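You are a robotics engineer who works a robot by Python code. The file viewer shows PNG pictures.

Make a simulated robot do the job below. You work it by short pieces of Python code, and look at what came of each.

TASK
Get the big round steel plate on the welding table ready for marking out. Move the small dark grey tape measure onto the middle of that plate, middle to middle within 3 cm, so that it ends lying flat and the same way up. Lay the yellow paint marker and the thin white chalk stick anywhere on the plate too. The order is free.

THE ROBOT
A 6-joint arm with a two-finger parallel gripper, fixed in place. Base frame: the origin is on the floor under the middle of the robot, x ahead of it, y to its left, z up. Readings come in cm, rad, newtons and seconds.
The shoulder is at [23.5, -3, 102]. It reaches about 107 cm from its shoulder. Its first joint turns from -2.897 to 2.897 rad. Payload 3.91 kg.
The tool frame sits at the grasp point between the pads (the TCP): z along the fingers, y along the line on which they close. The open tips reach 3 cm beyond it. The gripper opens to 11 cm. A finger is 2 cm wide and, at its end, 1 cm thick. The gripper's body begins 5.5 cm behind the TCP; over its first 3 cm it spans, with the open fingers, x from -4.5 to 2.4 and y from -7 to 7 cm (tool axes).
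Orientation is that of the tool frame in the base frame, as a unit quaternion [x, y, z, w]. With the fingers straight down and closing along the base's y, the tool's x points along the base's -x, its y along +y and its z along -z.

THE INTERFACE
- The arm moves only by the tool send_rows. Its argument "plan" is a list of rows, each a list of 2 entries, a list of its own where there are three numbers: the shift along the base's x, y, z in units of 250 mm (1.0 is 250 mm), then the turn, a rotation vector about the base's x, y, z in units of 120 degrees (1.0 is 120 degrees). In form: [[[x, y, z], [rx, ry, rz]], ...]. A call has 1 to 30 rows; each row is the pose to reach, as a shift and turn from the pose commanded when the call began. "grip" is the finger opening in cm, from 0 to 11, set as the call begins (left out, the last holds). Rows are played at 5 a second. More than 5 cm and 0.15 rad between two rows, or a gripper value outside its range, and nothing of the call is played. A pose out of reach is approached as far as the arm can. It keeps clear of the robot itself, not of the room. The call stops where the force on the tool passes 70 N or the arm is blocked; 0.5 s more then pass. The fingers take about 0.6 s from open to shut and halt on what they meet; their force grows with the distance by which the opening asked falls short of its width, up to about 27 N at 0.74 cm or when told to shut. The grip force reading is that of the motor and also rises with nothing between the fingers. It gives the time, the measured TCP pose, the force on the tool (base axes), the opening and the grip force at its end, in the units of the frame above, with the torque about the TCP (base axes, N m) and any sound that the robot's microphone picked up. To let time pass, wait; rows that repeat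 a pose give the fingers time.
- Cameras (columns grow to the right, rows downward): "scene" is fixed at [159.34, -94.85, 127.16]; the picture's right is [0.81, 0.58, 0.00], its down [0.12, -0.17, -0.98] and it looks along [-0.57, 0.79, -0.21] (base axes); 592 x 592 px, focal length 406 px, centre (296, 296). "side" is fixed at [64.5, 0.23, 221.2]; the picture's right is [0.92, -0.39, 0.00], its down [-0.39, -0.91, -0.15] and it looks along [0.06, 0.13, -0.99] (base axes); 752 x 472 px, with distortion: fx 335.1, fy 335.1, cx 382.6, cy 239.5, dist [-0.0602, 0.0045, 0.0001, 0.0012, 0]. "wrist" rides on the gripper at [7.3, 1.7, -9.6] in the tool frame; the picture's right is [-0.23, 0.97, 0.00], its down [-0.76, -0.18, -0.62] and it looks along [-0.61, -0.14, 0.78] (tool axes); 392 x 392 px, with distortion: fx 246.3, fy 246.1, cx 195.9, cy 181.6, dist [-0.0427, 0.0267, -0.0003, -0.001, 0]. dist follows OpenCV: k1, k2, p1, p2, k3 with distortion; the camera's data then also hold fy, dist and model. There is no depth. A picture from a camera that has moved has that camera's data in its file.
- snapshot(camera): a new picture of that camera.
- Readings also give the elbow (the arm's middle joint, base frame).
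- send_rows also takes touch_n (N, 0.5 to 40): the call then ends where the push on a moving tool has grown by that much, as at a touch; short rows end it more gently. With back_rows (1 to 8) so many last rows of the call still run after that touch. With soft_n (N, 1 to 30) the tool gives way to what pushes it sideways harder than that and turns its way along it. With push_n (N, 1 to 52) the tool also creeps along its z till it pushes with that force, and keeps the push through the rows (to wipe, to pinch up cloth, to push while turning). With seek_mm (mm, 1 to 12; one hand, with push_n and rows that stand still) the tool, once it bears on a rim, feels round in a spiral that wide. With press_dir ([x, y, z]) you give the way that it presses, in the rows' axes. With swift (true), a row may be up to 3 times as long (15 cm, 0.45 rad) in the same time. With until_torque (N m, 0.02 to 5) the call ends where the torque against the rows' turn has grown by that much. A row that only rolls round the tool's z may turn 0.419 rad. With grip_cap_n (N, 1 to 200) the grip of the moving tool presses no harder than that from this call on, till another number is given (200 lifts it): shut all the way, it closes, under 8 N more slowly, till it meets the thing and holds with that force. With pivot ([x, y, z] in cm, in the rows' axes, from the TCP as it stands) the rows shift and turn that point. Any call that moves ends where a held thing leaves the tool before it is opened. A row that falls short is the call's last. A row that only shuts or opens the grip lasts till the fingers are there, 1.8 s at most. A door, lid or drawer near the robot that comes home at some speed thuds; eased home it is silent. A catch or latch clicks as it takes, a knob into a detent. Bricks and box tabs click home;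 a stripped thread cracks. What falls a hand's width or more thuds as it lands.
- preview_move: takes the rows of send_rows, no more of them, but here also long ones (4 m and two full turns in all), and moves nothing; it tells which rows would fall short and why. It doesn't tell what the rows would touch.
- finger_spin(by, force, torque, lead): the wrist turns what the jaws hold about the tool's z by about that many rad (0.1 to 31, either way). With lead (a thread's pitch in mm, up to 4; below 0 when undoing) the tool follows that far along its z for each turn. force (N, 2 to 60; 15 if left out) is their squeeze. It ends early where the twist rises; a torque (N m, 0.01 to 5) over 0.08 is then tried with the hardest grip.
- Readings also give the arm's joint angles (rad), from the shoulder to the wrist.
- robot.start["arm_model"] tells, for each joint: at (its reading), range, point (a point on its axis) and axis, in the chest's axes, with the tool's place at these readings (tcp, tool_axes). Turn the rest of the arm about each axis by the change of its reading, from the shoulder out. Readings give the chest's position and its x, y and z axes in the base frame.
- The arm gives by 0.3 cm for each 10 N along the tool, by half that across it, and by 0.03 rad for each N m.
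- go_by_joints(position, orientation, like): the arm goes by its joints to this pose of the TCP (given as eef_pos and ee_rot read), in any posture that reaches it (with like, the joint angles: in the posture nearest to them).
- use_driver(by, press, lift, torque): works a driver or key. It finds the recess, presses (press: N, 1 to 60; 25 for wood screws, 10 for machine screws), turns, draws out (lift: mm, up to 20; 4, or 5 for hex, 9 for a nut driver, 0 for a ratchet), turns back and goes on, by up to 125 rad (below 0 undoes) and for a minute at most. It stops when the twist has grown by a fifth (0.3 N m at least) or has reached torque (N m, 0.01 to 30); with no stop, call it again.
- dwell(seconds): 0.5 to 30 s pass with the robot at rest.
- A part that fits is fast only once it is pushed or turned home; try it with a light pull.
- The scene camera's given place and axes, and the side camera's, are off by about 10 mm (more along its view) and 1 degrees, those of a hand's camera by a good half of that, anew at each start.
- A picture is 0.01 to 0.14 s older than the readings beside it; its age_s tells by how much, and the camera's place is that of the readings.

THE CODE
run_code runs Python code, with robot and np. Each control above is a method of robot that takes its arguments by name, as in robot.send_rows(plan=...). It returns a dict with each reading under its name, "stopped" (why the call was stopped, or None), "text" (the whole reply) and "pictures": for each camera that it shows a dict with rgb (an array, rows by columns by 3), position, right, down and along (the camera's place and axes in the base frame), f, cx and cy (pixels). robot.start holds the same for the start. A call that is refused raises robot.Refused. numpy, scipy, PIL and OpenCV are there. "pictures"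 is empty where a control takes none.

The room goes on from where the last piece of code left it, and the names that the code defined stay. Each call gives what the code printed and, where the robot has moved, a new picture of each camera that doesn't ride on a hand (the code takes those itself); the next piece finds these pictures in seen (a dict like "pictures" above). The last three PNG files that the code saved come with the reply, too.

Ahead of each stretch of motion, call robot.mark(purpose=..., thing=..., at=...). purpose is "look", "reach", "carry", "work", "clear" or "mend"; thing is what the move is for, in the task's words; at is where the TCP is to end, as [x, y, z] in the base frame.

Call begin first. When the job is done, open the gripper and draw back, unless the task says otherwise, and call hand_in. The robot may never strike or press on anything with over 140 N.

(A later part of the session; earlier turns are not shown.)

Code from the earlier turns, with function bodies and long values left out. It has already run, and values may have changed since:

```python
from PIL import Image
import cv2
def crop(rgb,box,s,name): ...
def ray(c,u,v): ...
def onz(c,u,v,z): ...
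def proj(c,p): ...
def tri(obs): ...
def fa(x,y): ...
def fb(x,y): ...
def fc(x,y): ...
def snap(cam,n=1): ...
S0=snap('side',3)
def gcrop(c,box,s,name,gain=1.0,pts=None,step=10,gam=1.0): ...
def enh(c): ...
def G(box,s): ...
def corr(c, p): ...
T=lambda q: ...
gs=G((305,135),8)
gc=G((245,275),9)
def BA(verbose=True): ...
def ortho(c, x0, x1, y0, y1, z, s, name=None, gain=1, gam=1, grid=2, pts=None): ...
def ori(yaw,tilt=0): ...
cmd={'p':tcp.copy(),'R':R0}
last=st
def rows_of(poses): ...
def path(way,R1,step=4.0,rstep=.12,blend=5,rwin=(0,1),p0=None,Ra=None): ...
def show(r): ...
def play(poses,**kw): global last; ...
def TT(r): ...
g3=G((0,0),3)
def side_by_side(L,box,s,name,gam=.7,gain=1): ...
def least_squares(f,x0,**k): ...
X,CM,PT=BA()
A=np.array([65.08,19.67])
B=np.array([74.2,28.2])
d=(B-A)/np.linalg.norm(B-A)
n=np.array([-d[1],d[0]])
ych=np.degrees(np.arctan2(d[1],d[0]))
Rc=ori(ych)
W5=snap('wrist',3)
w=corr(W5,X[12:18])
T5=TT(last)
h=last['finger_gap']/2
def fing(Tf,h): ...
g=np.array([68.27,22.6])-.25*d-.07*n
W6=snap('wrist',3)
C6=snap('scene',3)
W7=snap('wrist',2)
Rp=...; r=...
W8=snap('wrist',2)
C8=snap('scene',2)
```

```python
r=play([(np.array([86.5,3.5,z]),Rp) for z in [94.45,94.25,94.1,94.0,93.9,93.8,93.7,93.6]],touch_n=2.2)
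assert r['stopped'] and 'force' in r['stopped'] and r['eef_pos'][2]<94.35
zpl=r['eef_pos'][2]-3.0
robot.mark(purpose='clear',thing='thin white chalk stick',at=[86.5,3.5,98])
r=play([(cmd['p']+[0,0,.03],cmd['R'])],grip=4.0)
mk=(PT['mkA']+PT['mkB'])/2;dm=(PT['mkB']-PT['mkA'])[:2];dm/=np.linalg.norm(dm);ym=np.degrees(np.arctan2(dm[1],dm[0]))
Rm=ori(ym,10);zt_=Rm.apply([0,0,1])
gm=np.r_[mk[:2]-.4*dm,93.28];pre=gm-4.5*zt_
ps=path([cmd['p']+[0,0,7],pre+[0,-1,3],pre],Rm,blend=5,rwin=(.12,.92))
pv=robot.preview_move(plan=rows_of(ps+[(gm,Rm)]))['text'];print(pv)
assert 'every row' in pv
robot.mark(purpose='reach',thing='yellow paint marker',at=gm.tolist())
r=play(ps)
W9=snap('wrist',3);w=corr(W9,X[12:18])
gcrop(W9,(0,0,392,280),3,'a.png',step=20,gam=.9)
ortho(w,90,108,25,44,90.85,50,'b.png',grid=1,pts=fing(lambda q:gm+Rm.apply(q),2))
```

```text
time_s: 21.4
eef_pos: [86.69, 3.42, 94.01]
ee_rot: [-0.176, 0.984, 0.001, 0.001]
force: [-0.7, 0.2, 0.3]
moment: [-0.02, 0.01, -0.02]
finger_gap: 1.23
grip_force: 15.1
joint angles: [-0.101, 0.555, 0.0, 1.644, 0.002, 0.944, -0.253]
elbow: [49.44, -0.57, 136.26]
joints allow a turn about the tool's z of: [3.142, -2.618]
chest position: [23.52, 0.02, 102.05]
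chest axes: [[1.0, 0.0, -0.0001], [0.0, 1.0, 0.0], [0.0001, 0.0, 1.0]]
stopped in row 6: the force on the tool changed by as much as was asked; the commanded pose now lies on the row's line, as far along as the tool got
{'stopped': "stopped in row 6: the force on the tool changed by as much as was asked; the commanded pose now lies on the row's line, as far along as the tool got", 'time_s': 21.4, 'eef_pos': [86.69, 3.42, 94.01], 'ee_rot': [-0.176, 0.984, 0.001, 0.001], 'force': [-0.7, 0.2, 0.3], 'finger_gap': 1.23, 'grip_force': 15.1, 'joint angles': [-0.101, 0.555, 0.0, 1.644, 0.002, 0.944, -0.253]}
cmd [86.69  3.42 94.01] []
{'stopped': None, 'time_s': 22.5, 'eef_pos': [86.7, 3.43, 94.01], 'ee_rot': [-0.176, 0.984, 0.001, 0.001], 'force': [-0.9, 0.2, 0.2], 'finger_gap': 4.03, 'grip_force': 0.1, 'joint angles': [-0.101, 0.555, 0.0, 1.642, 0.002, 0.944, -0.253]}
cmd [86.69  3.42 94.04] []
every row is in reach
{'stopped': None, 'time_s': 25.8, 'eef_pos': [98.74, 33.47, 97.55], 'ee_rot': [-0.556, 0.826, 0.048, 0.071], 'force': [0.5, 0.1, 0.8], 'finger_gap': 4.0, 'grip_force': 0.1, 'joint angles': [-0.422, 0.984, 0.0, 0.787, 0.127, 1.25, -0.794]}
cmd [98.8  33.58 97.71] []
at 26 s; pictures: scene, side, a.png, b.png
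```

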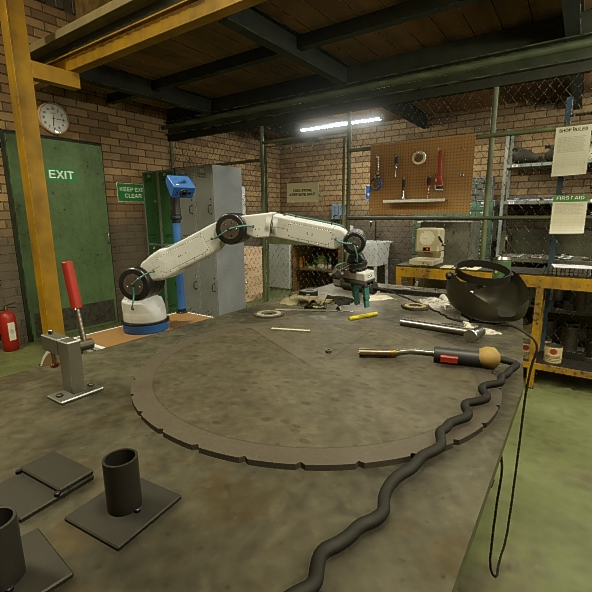

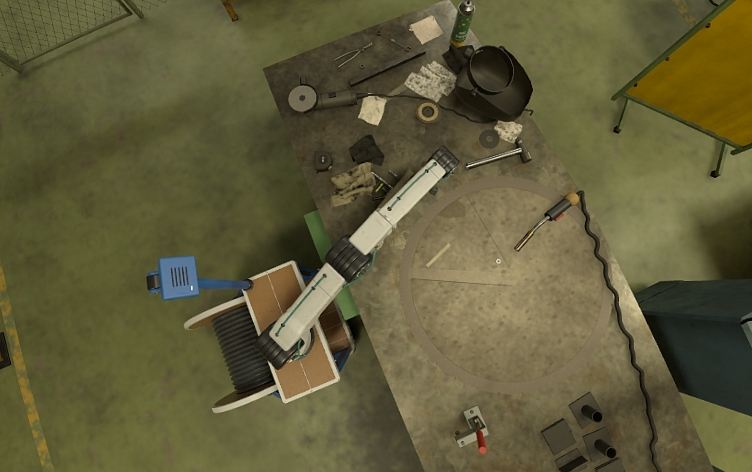

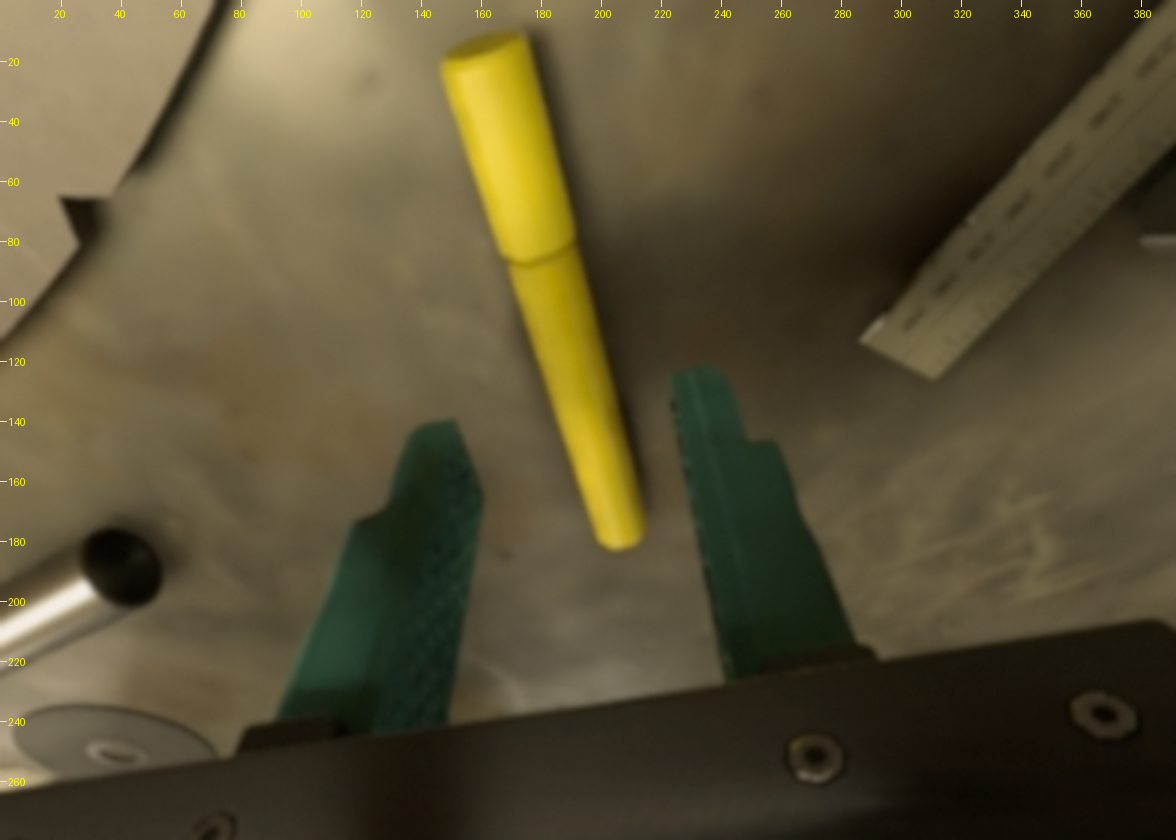

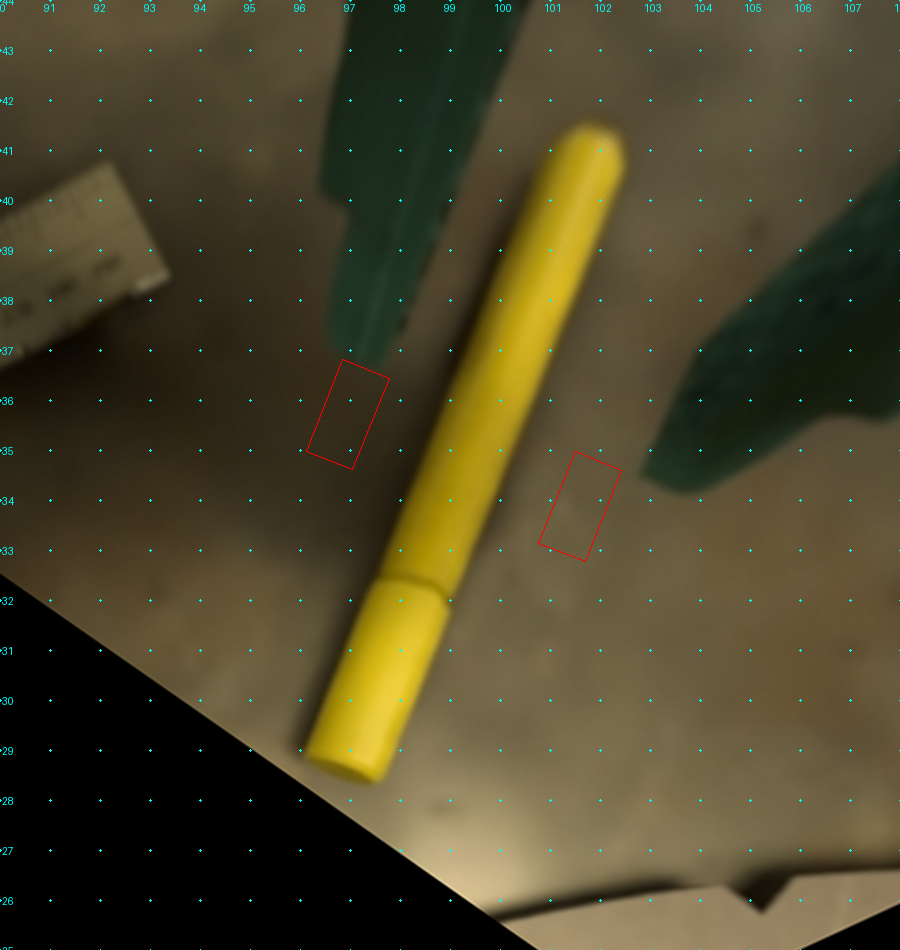

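```python
gm2=gm+[0,0,.05]
r=play([(gm2-s*zt_,Rm) for s in [3.7,2.3,1.1,.4,.1,0]])
assert not r['stopped']
r=play([(gm2,Rm)],grip=0.8)
zg=r['eef_pos'][2]
W10=snap('wrist',2)
assert 1.1<r['finger_gap']<1.9 and r['grip_force']>8
pm=np.array([103.5,9,zg+1.0]);Rm2=ori(52,10)
robot.mark(purpose='carry',thing='yellow paint marker',at=pm.tolist())
r=play(path([gm2+[0,0,4],pm+[0,0,3],pm+[0,0,.7]],Rm2,blend=3,step=2.4,rwin=(.1,.9)))
W11=snap('wrist',2);C11=snap('scene',2)
side_by_side([W10,W11],(110,0,270,250),4,'a.png',gam=.9)
gcrop(C11,(290,290,390,360),10,'b.png',gam=.8)
```

```text
{'stopped': None, 'time_s': 27.4, 'eef_pos': [98.97, 34.33, 93.4], 'ee_rot': [-0.556, 0.827, 0.049, 0.071], 'force': [-0.4, 0.3, -0.7], 'finger_gap': 4.0, 'grip_force': 0.1, 'joint angles': [-0.429, 1.031, 0.0, 0.799, 0.129, 1.19, -0.796]}
cmd [99.09 34.3  93.33] []
{'stopped': None, 'time_s': 28.5, 'eef_pos': [99.0, 34.36, 93.43], 'ee_rot': [-0.56, 0.824, 0.048, 0.071], 'force': [-0.2, -0.4, -0.6], 'finger_gap': 1.38, 'grip_force': 21.5, 'joint angles': [-0.429, 1.033, 0.0, 0.792, 0.129, 1.194, -0.803]}
cmd [99.09 34.3  93.33] []
{'stopped': None, 'time_s': 32.0, 'eef_pos': [103.45, 9.06, 95.19], 'ee_rot': [-0.434, 0.897, 0.035, 0.077], 'force': [0.3, -0.7, -0.5], 'finger_gap': 1.37, 'grip_force': 21.3, 'joint angles': [-0.12, 0.899, 0.0, 1.005, 0.129, 1.117, -0.829]}
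cmd [103.5    9.    95.13] []
at 32 s; pictures: scene, side, a.png, b.png
```

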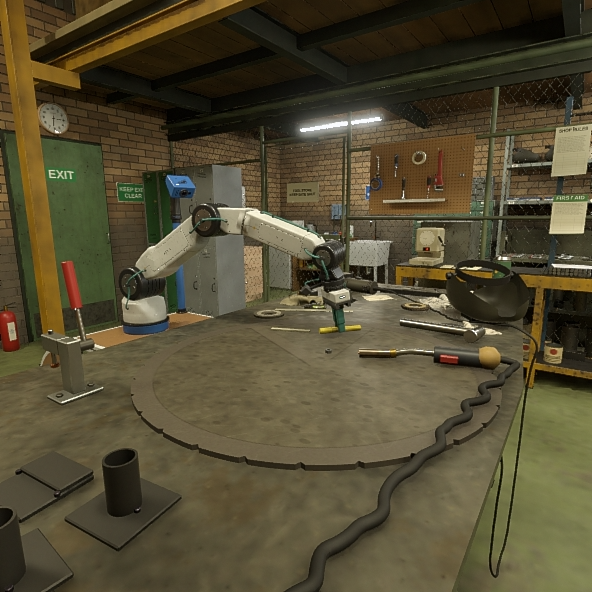

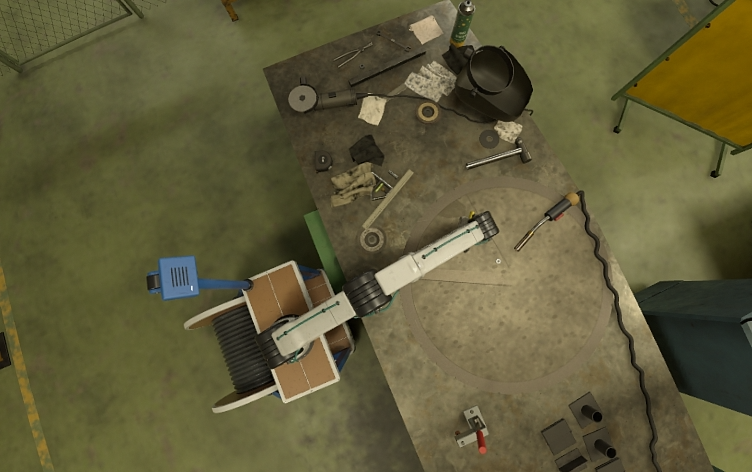

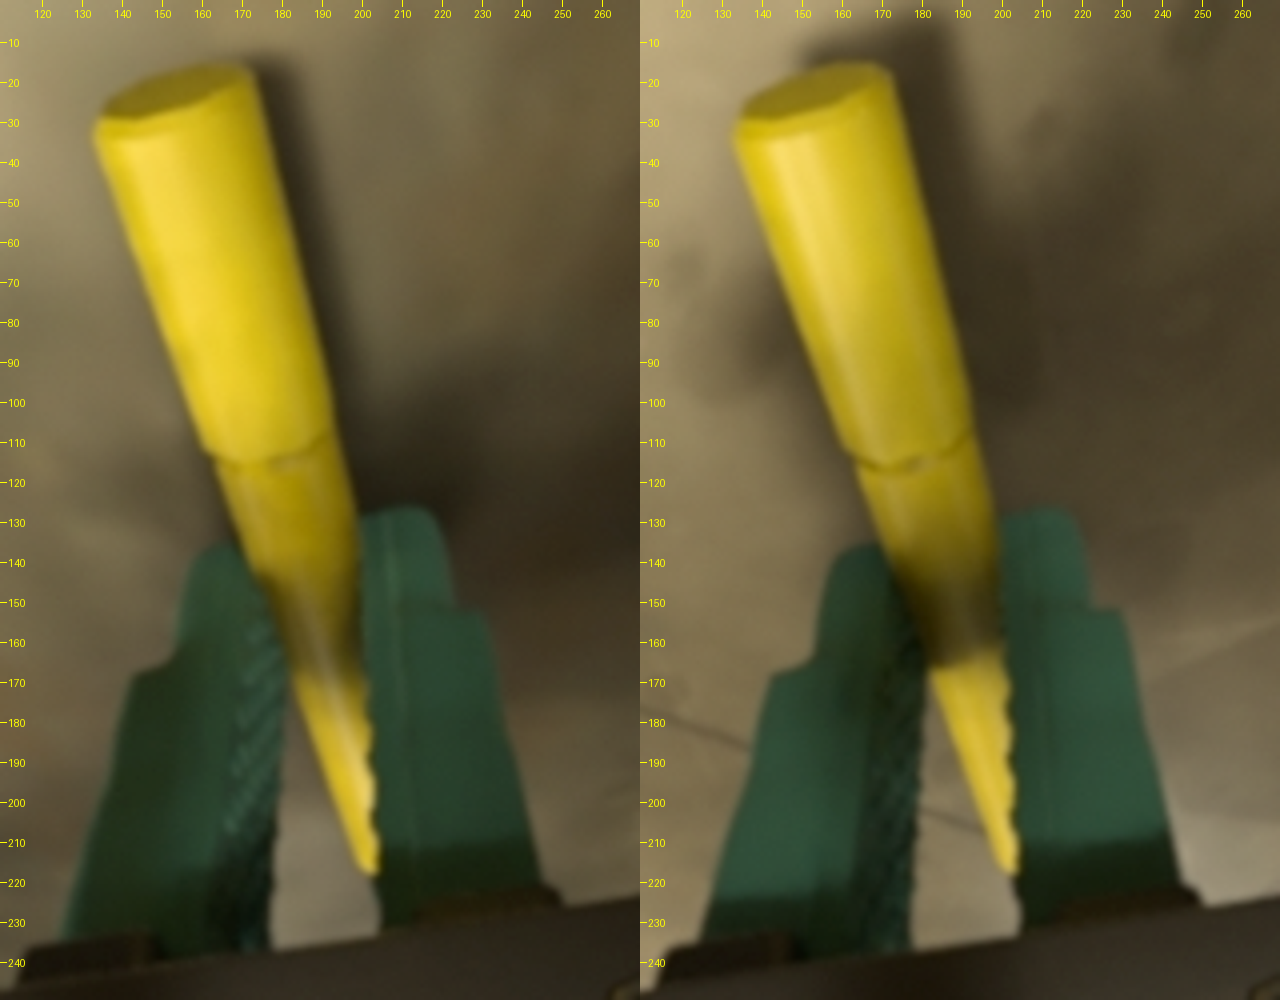

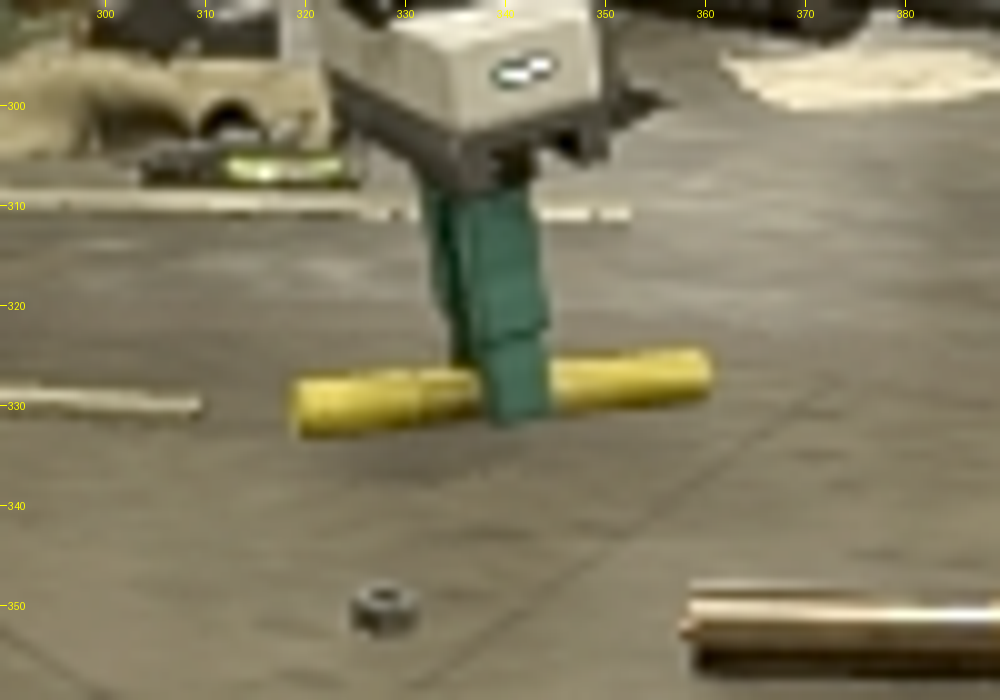

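```python
r=play([(np.r_[pm[:2],z],Rm2) for z in [94.85,94.65,94.5,94.4,94.3,94.2,94.12]],touch_n=2.2)
assert r['eef_pos'][2]<94.6
robot.mark(purpose='clear',thing='yellow paint marker',at=[103.5,9,100])
r=play([(cmd['p'].copy(),cmd['R'])],grip=4.0)
tc=np.array([61.55,56.75]);yt=72;TILT=18
Rt=ori(yt,TILT);zt_=Rt.apply([0,0,1]);hd=np.array([np.cos(np.radians(yt)),np.sin(np.radians(yt))])
gt=np.r_[tc-.6*hd,93.65];pre=gt-6.5*zt_
ps=path([cmd['p']+[-.6,-.8,9],pre-4*zt_,pre],Rt,blend=6,step=4.5,rwin=(.1,.9))
pv=robot.preview_move(plan=rows_of(ps+[(gt,Rt)]))['text'];print(pv)
assert 'every row' in pv
robot.mark(purpose='reach',thing='small dark grey tape measure',at=gt.tolist())
r=play(ps,grip=9.6)
W12=snap('wrist',3);w=corr(W12,X[12:18])
gcrop(W12,(0,0,392,280),3,'a.png',step=20,gam=.7)
ortho(w,52,72,47,67,93.2,50,'b.png',grid=1,pts=fing(lambda q:gt+Rt.apply(q),4.8),gam=.7)
```

```text
time_s: 33.8
eef_pos: [103.46, 9.05, 94.2]
ee_rot: [-0.434, 0.897, 0.036, 0.079]
force: [-0.3, -0.8, 1.2]
moment: [0.03, -0.08, -0.02]
finger_gap: 1.37
grip_force: 21.1
joint angles: [-0.12, 0.908, 0.0, 1.009, 0.131, 1.103, -0.833]
elbow: [59.71, 1.38, 125.14]
joints allow a turn about the tool's z of: [3.84, -2.094]
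chest position: [23.52, 0.02, 102.05]
chest axes: [[1.0, 0.0, -0.0001], [0.0, 1.0, 0.0], [0.0001, 0.0, 1.0]]
stopped in row 7: the force on the tool changed by as much as was asked; the commanded pose now lies on the row's line, as far along as the tool got
{'stopped': "stopped in row 7: the force on the tool changed by as much as was asked; the commanded pose now lies on the row's line, as far along as the tool got", 'time_s': 33.8, 'eef_pos': [103.46, 9.05, 94.2], 'ee_rot': [-0.434, 0.897, 0.036, 0.079], 'force': [-0.3, -0.8, 1.2], 'finger_gap': 1.37, 'grip_force': 21.1, 'joint angles': [-0.12, 0.908, 0.0, 1.009, 0.131, 1.103, -0.833]}
cmd [103.46   9.05  94.2 ] []
{'stopped': None, 'time_s': 34.6, 'eef_pos': [103.47, 9.05, 94.17], 'ee_rot': [-0.434, 0.897, 0.036, 0.079], 'force': [-0.6, -0.4, -0.1], 'finger_gap': 3.96, 'grip_force': 0.0, 'joint angles': [-0.119, 0.908, 0.0, 1.009, 0.131, 1.103, -0.833]}
cmd [103.46   9.05  94.2 ] []
every row is in reach
{'stopped': None, 'time_s': 38.9, 'eef_pos': [60.68, 54.49, 99.84], 'ee_rot': [-0.58, 0.799, 0.092, 0.126], 'force': [0.8, -0.6, -0.3], 'finger_gap': 9.67, 'grip_force': 0.2, 'joint angles': [-0.969, 0.476, 0.0, 1.646, 0.134, 0.721, -0.377]}
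cmd [60.74 54.27 99.83] []
at 39 s; pictures: scene, side, a.png, b.png
```

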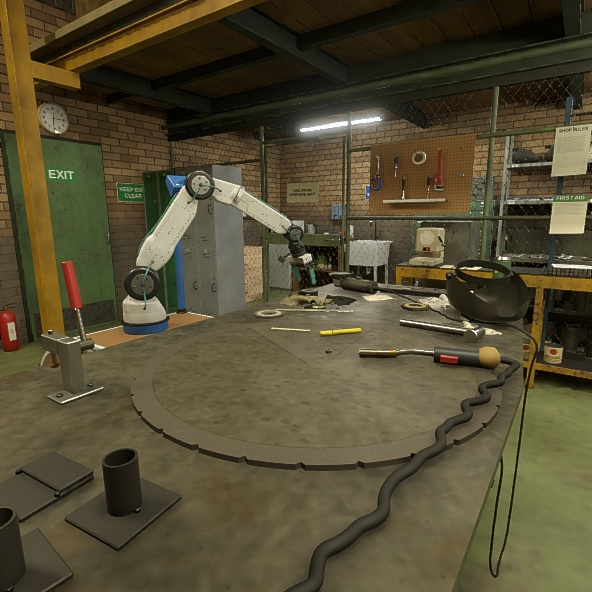

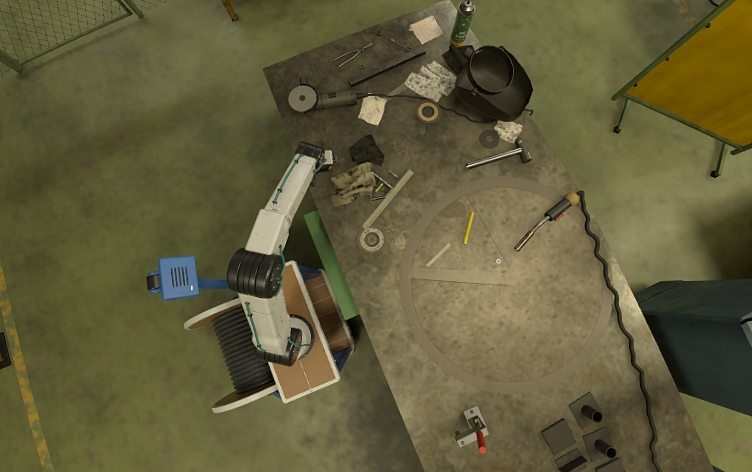

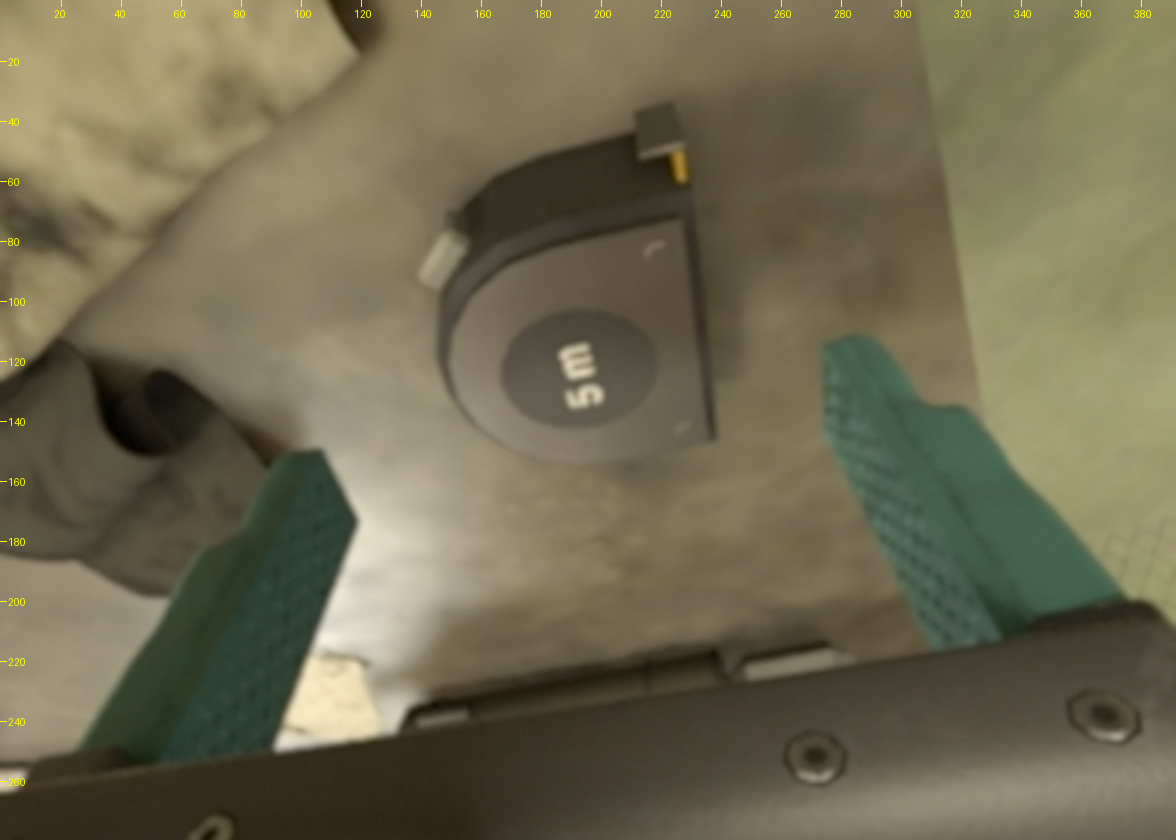

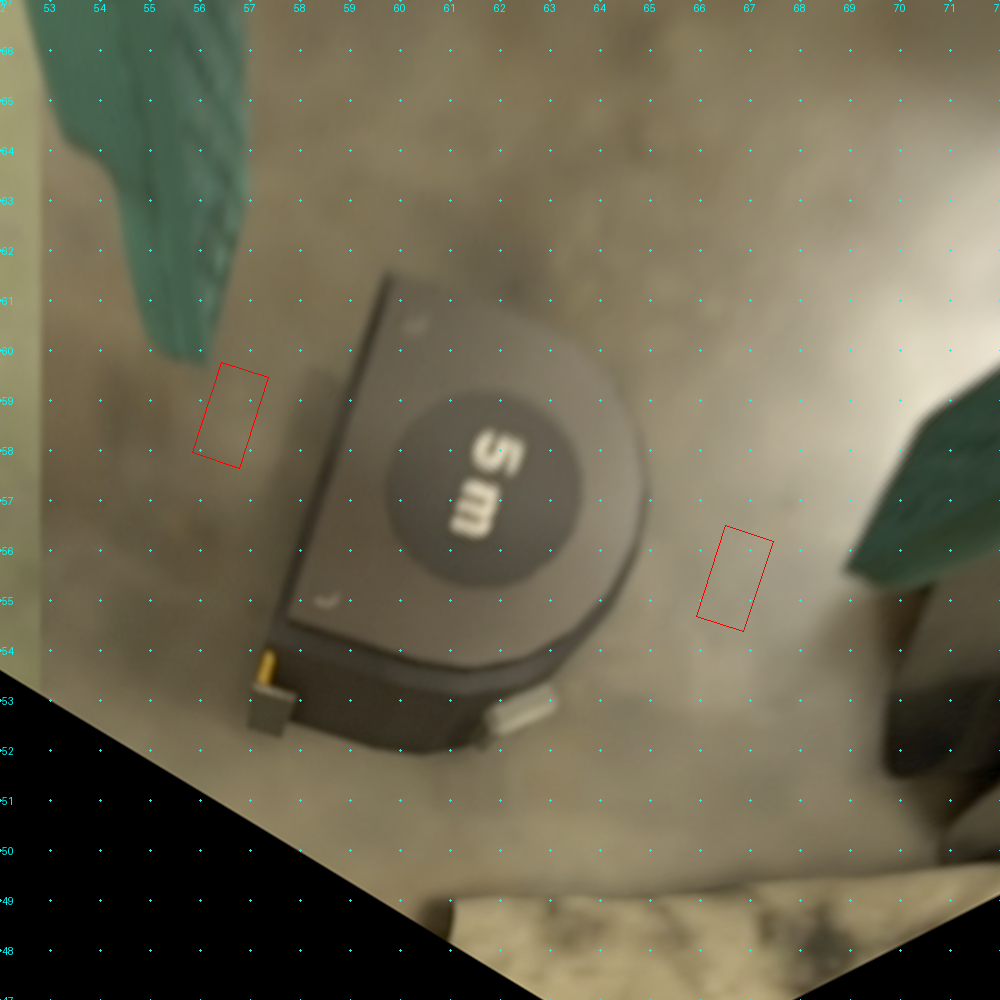

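```python
S12=snap('side',2)
print(tri([(CM['S'],*gs(143,195)),(w,*g3(579,369))]),tri([(CM['S'],*gs(143,195)),(w,*g3(579,369)),(CM['C'],*gc(575,137))]))
tc=np.array([61.65,57.0]);yt=72.5;Rt=ori(yt,TILT);zt_=Rt.apply([0,0,1])
gt=np.r_[tc-.6*hd,93.6]
robot.mark(purpose='reach',thing='small dark grey tape measure',at=gt.tolist())
r=play([(gt-s*zt_,Rt) for s in [5.6,4.0,2.3,1.0,.3,0]])
assert not r['stopped']
r=play([(gt,Rt)],grip=0)
rg=r;W13=snap('wrist',2)
assert 5.8<r['finger_gap']<7.2 and r['grip_force']>15
gcrop(W13,(0,0,392,280),3,'a.png',step=20,gam=.7)
w=corr(W13,X[12:18])
ortho(w,52,72,47,67,93.4,50,'b.png',grid=1,pts=fing(TT(r),r['finger_gap']/2),gam=.7)
```

```text
(array([61.58, 57.  , 93.24]), [0.01, 0.01]) (array([61.5 , 56.91, 93.24]), [0.11, 0.09, 0.2])
{'stopped': None, 'time_s': 40.4, 'eef_pos': [61.41, 56.48, 93.62], 'ee_rot': [-0.584, 0.796, 0.093, 0.125], 'force': [-0.8, 0.3, 0.4], 'finger_gap': 9.67, 'grip_force': 0.1, 'joint angles': [-0.977, 0.59, 0.0, 1.616, 0.15, 0.637, -0.396]}
cmd [61.46 56.43 93.6 ] []
{'stopped': None, 'time_s': 42.3, 'eef_pos': [61.36, 56.48, 93.59], 'ee_rot': [-0.584, 0.797, 0.091, 0.125], 'force': [0.2, 0.6, -0.5], 'finger_gap': 6.74, 'grip_force': 26.8, 'joint angles': [-0.977, 0.592, 0.0, 1.616, 0.148, 0.639, -0.394]}
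cmd [61.46 56.43 93.6 ] []
at 42 s; pictures: scene, side, a.png, b.png
```

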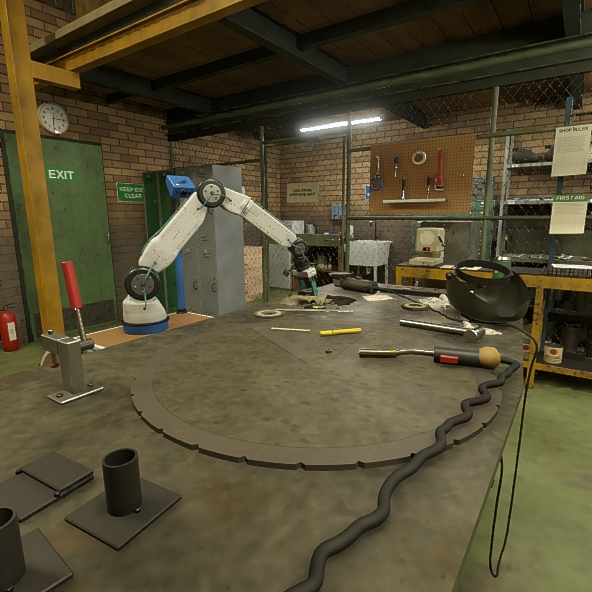

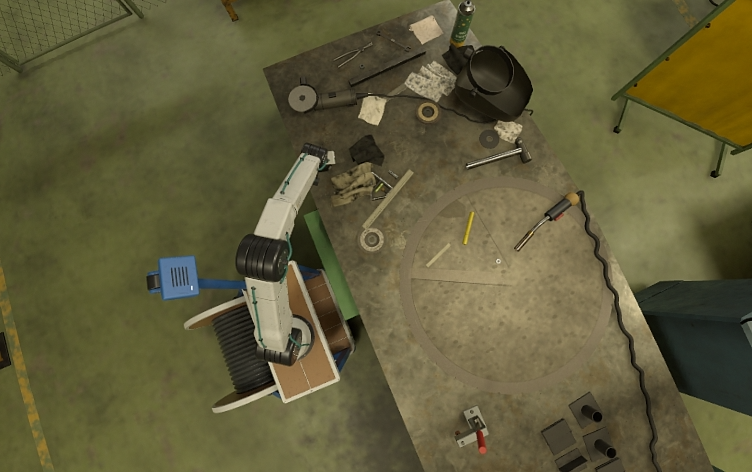

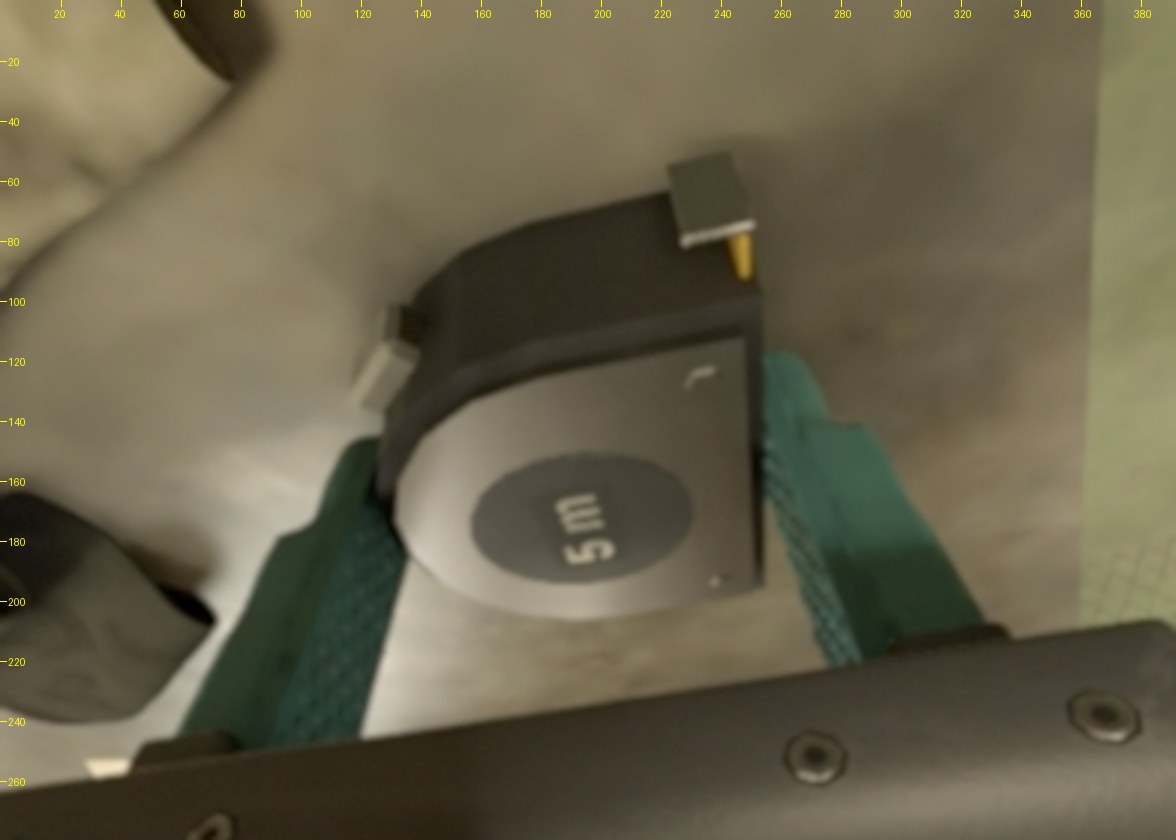

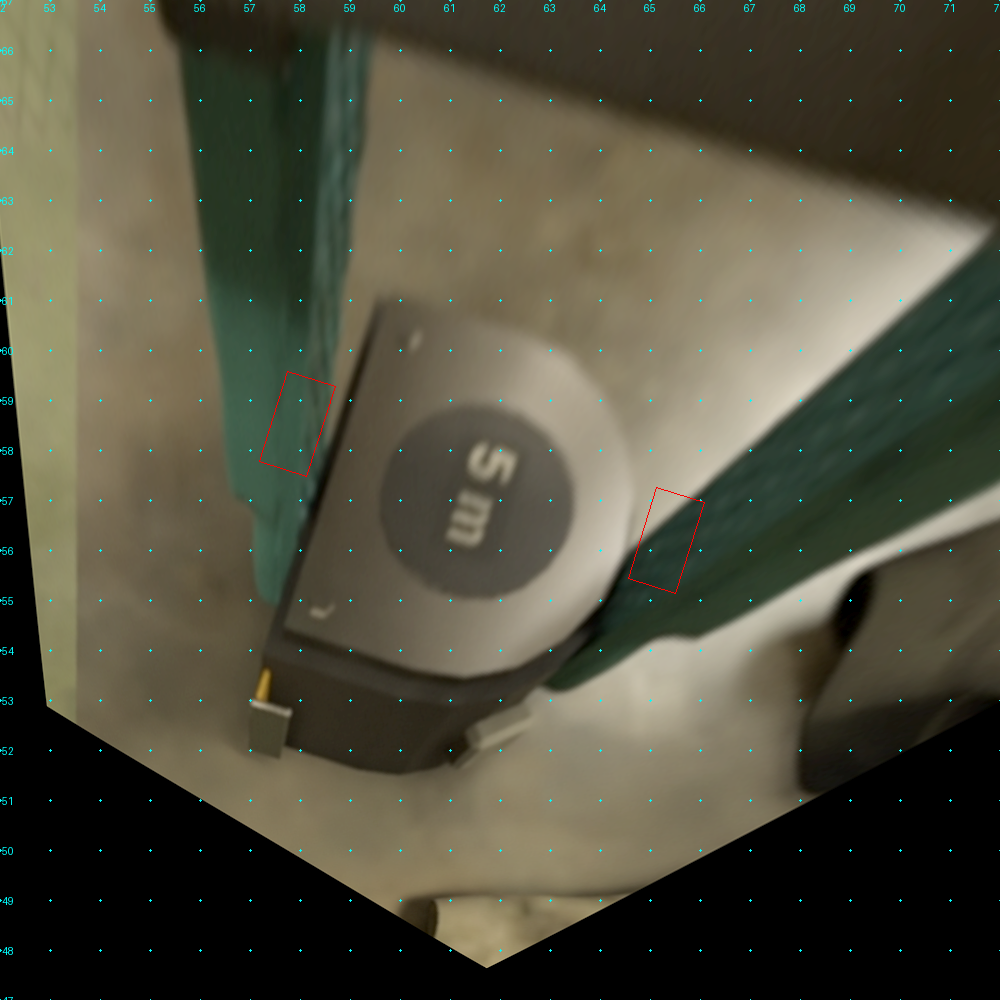

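```python
pc=np.array([109.25,-15.45]);yp=-4;Rt2=ori(yp,TILT);h2=np.array([np.cos(np.radians(yp)),np.sin(np.radians(yp))])
pt=np.r_[pc-.55*h2,94.59]
ps=path([gt+[0,0,7.5],pt+[0,0,5.5],pt+[0,0,.8]],Rt2,blend=4.5,step=3.8,rwin=(.06,.94))
print(len(ps))
pv=robot.preview_move(plan=rows_of(ps))['text'];print(pv)
assert 'every row' in pv
robot.mark(purpose='carry',thing='small dark grey tape measure',at=pt.tolist())
r=play(ps)
W14=snap('wrist',2);C14=snap('scene',2);S14=snap('side',2)
gcrop(W14,(0,0,392,280),3,'a.png',step=20,gam=.7)
gcrop(C14,(260,300,380,385),9,'b.png',gam=.8,pts=proj(CM['C'],[np.r_[pc,91],np.r_[pc,95.1]]))
w=corr(W14,X[12:18])
a=ortho(w,92,124,-30,2,91,20,None,gam=.8);b=ortho(CM['S'],92,124,-30,2,91,20,None,gain=1.4)
Image.fromarray(np.hstack([np.array(a),np.array(b)])).save('c.png')
```

```text
28
every row is in reach
{'stopped': None, 'time_s': 48.5, 'eef_pos': [108.59, -15.48, 95.52], 'ee_rot': [0.032, 0.987, -0.002, 0.157], 'force': [-0.9, 0.2, -2.6], 'finger_gap': 6.74, 'grip_force': 27.1, 'joint angles': [0.154, 0.949, 0.0, 0.918, 0.038, 0.962, -0.105]}
cmd [108.7  -15.41  95.39] []
at 48 s; pictures: scene, side, a.png, b.png, c.png
```

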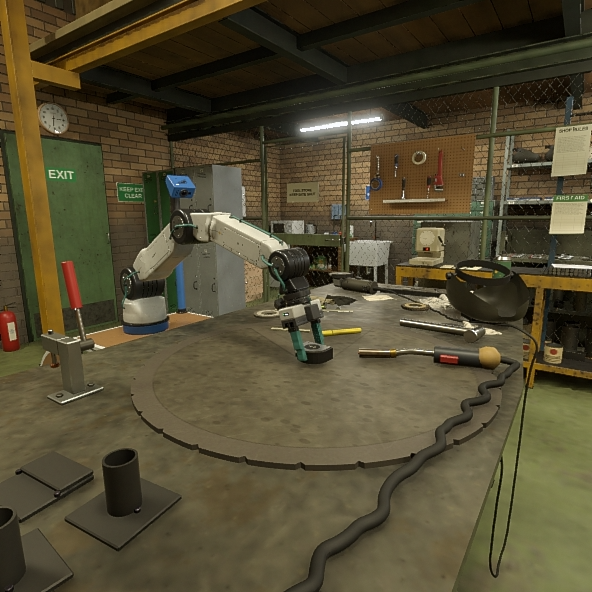

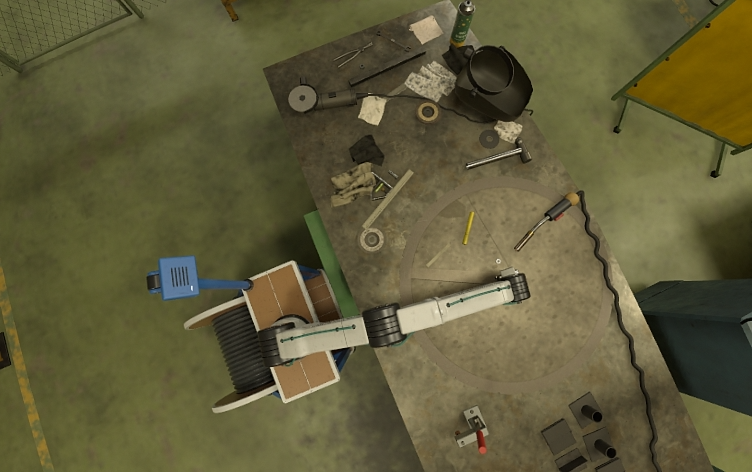

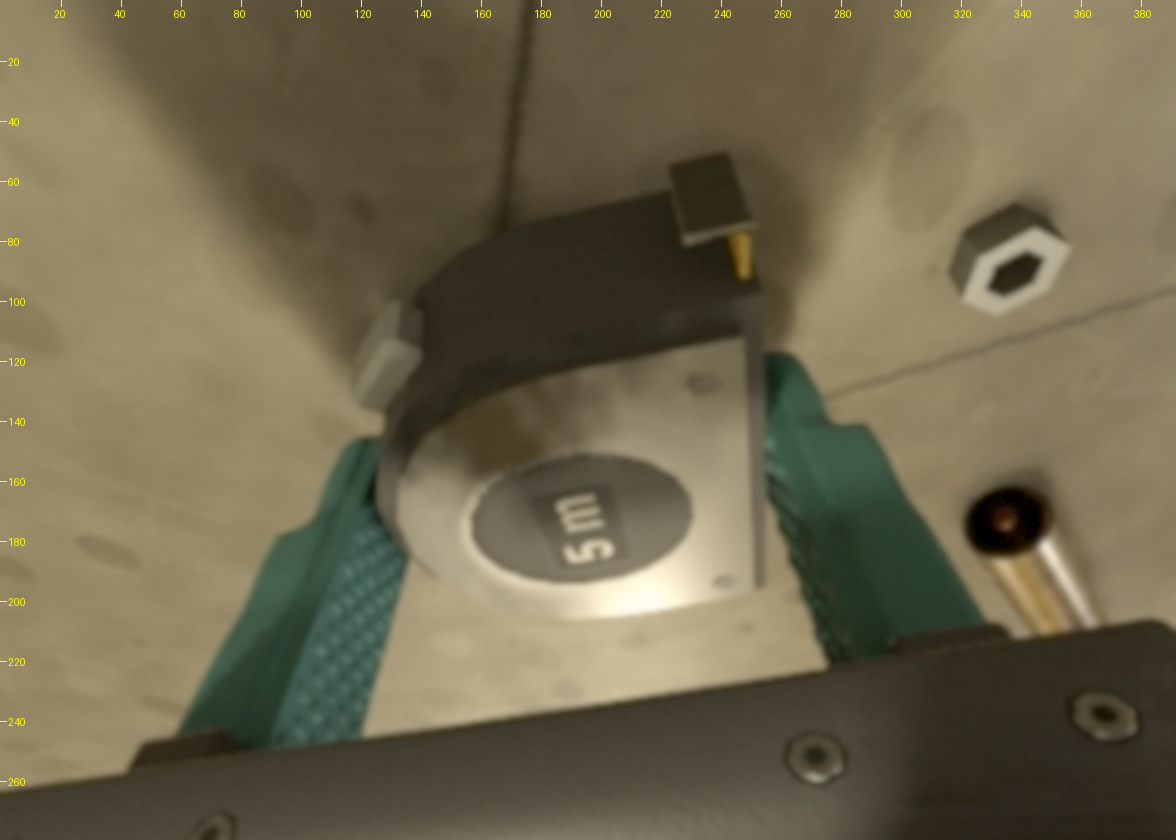

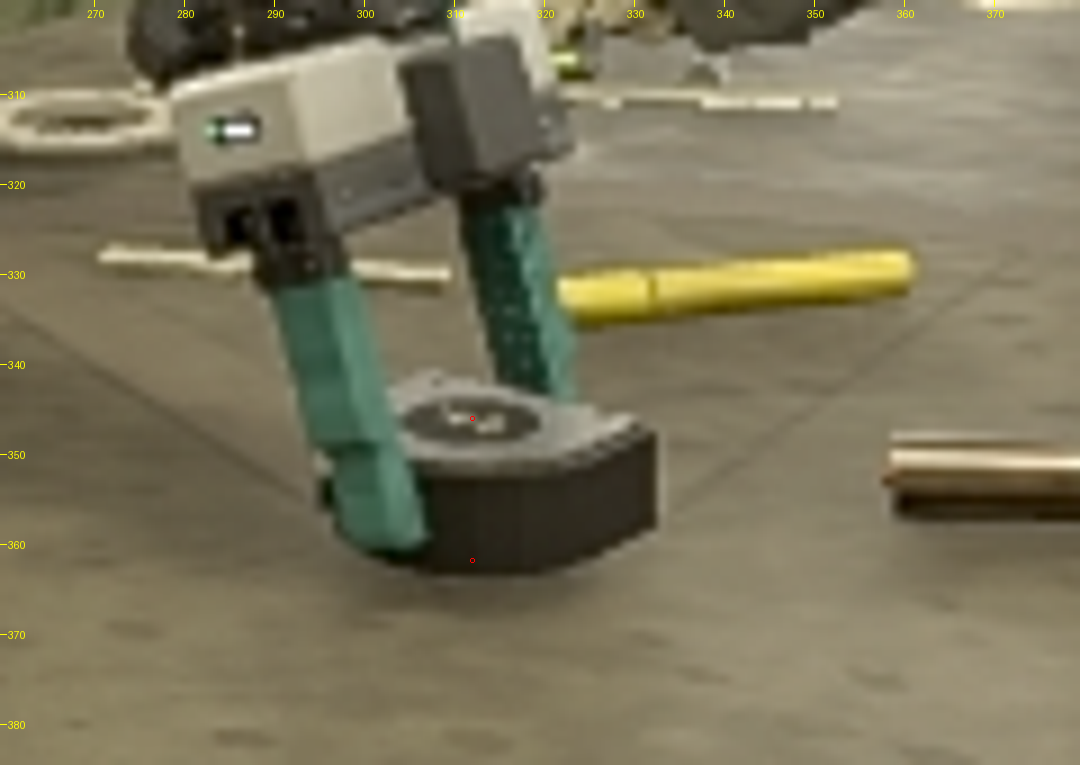

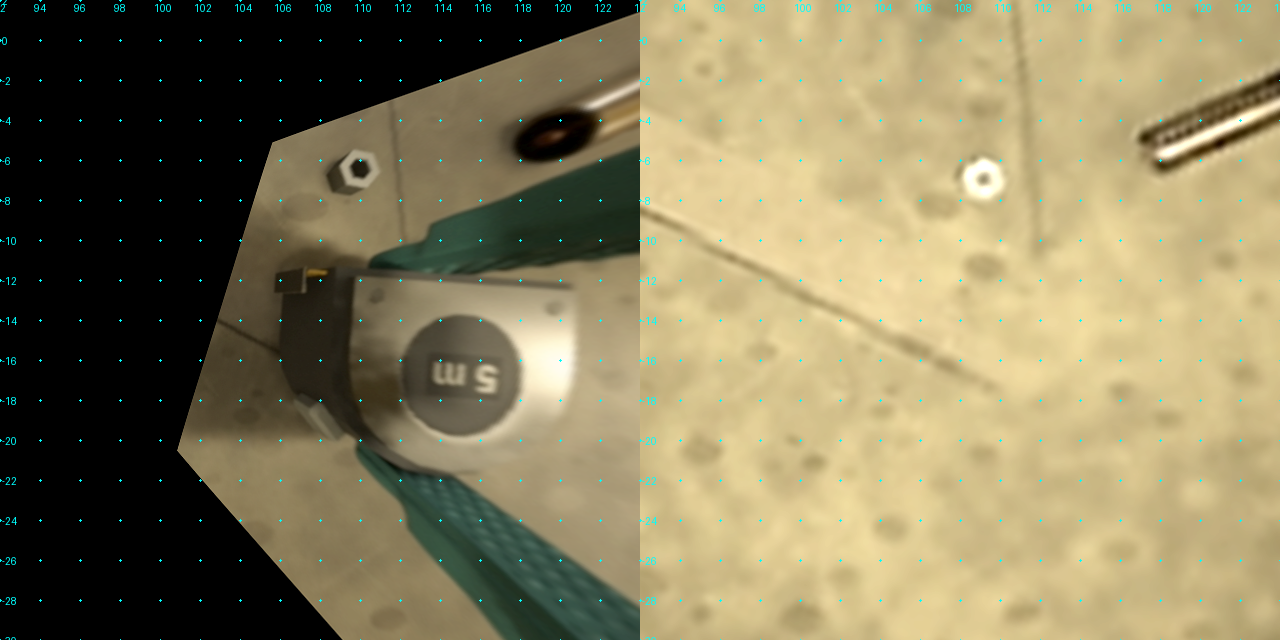

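```python
q=pt[:2]+[.2,0]
robot.mark(purpose='carry',thing='small dark grey tape measure',at=[q[0],q[1],94.55])
r=play([(np.r_[q,z],Rt2) for z in [95.05,94.8,94.62,94.5,94.4,94.32]],touch_n=3.0)
assert r['eef_pos'][2]<94.8
end=np.array([88,-16,114.])
robot.mark(purpose='clear',thing='small dark grey tape measure',at=end.tolist())
r=play([(cmd['p'].copy(),cmd['R'])],grip=9.4)
assert r['finger_gap']>9
r=play(path([cmd['p']-11*Rt2.apply([0,0,1]),end],ori(yp,8),blend=5,rwin=(.25,1)))
SF=snap('side',3);CF=snap('scene',3);WF=snap('wrist',2)
s=corr(SF,X[6:12]);c=corr(CF,X[0:6])
th=np.linspace(0,2*np.pi,90)
cir=lambda r_:np.c_[X[20]+r_*np.cos(th),X[21]+r_*np.sin(th)]
ortho(s,62,156,-62,32,91,11,'a.png',grid=10,gain=1.3,pts=[cir(X[23])])
gcrop(CF,(250,300,390,385),8,'b.png',gam=.8,pts=proj(c,[[X[20],X[21],94.3]]))
Image.fromarray(np.hstack([cv2.resize(I['rgb'][60:330,270:630],None,fx=2,fy=2,interpolation=cv2.INTER_CUBIC) for I in(S0,SF)])).save('c.png')
```

```text
{'stopped': None, 'time_s': 49.9, 'eef_pos': [108.92, -15.36, 94.66], 'ee_rot': [0.032, 0.987, -0.004, 0.155], 'force': [0.9, -0.6, -0.1], 'finger_gap': 6.74, 'grip_force': 26.9, 'joint angles': [0.152, 0.963, 0.0, 0.913, 0.035, 0.951, -0.103]}
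cmd [108.9  -15.41  94.32] []
{'stopped': None, 'time_s': 50.7, 'eef_pos': [108.88, -15.4, 94.51], 'ee_rot': [0.032, 0.987, -0.004, 0.155], 'force': [0.5, 0.1, 0.5], 'finger_gap': 9.48, 'grip_force': 0.0, 'joint angles': [0.152, 0.965, 0.0, 0.913, 0.035, 0.951, -0.103]}
cmd [108.9  -15.41  94.32] []
{'stopped': None, 'time_s': 53.1, 'eef_pos': [87.86, -15.97, 114.2], 'ee_rot': [0.033, 0.997, -0.001, 0.071], 'force': [-0.7, 0.1, 0.1], 'finger_gap': 9.48, 'grip_force': 0.2, 'joint angles': [0.206, 0.386, 0.0, 1.417, 0.023, 1.199, -0.147]}
cmd [ 88. -16. 114.] []
at 53 s; pictures: scene, side, a.png, b.png, c.png
```

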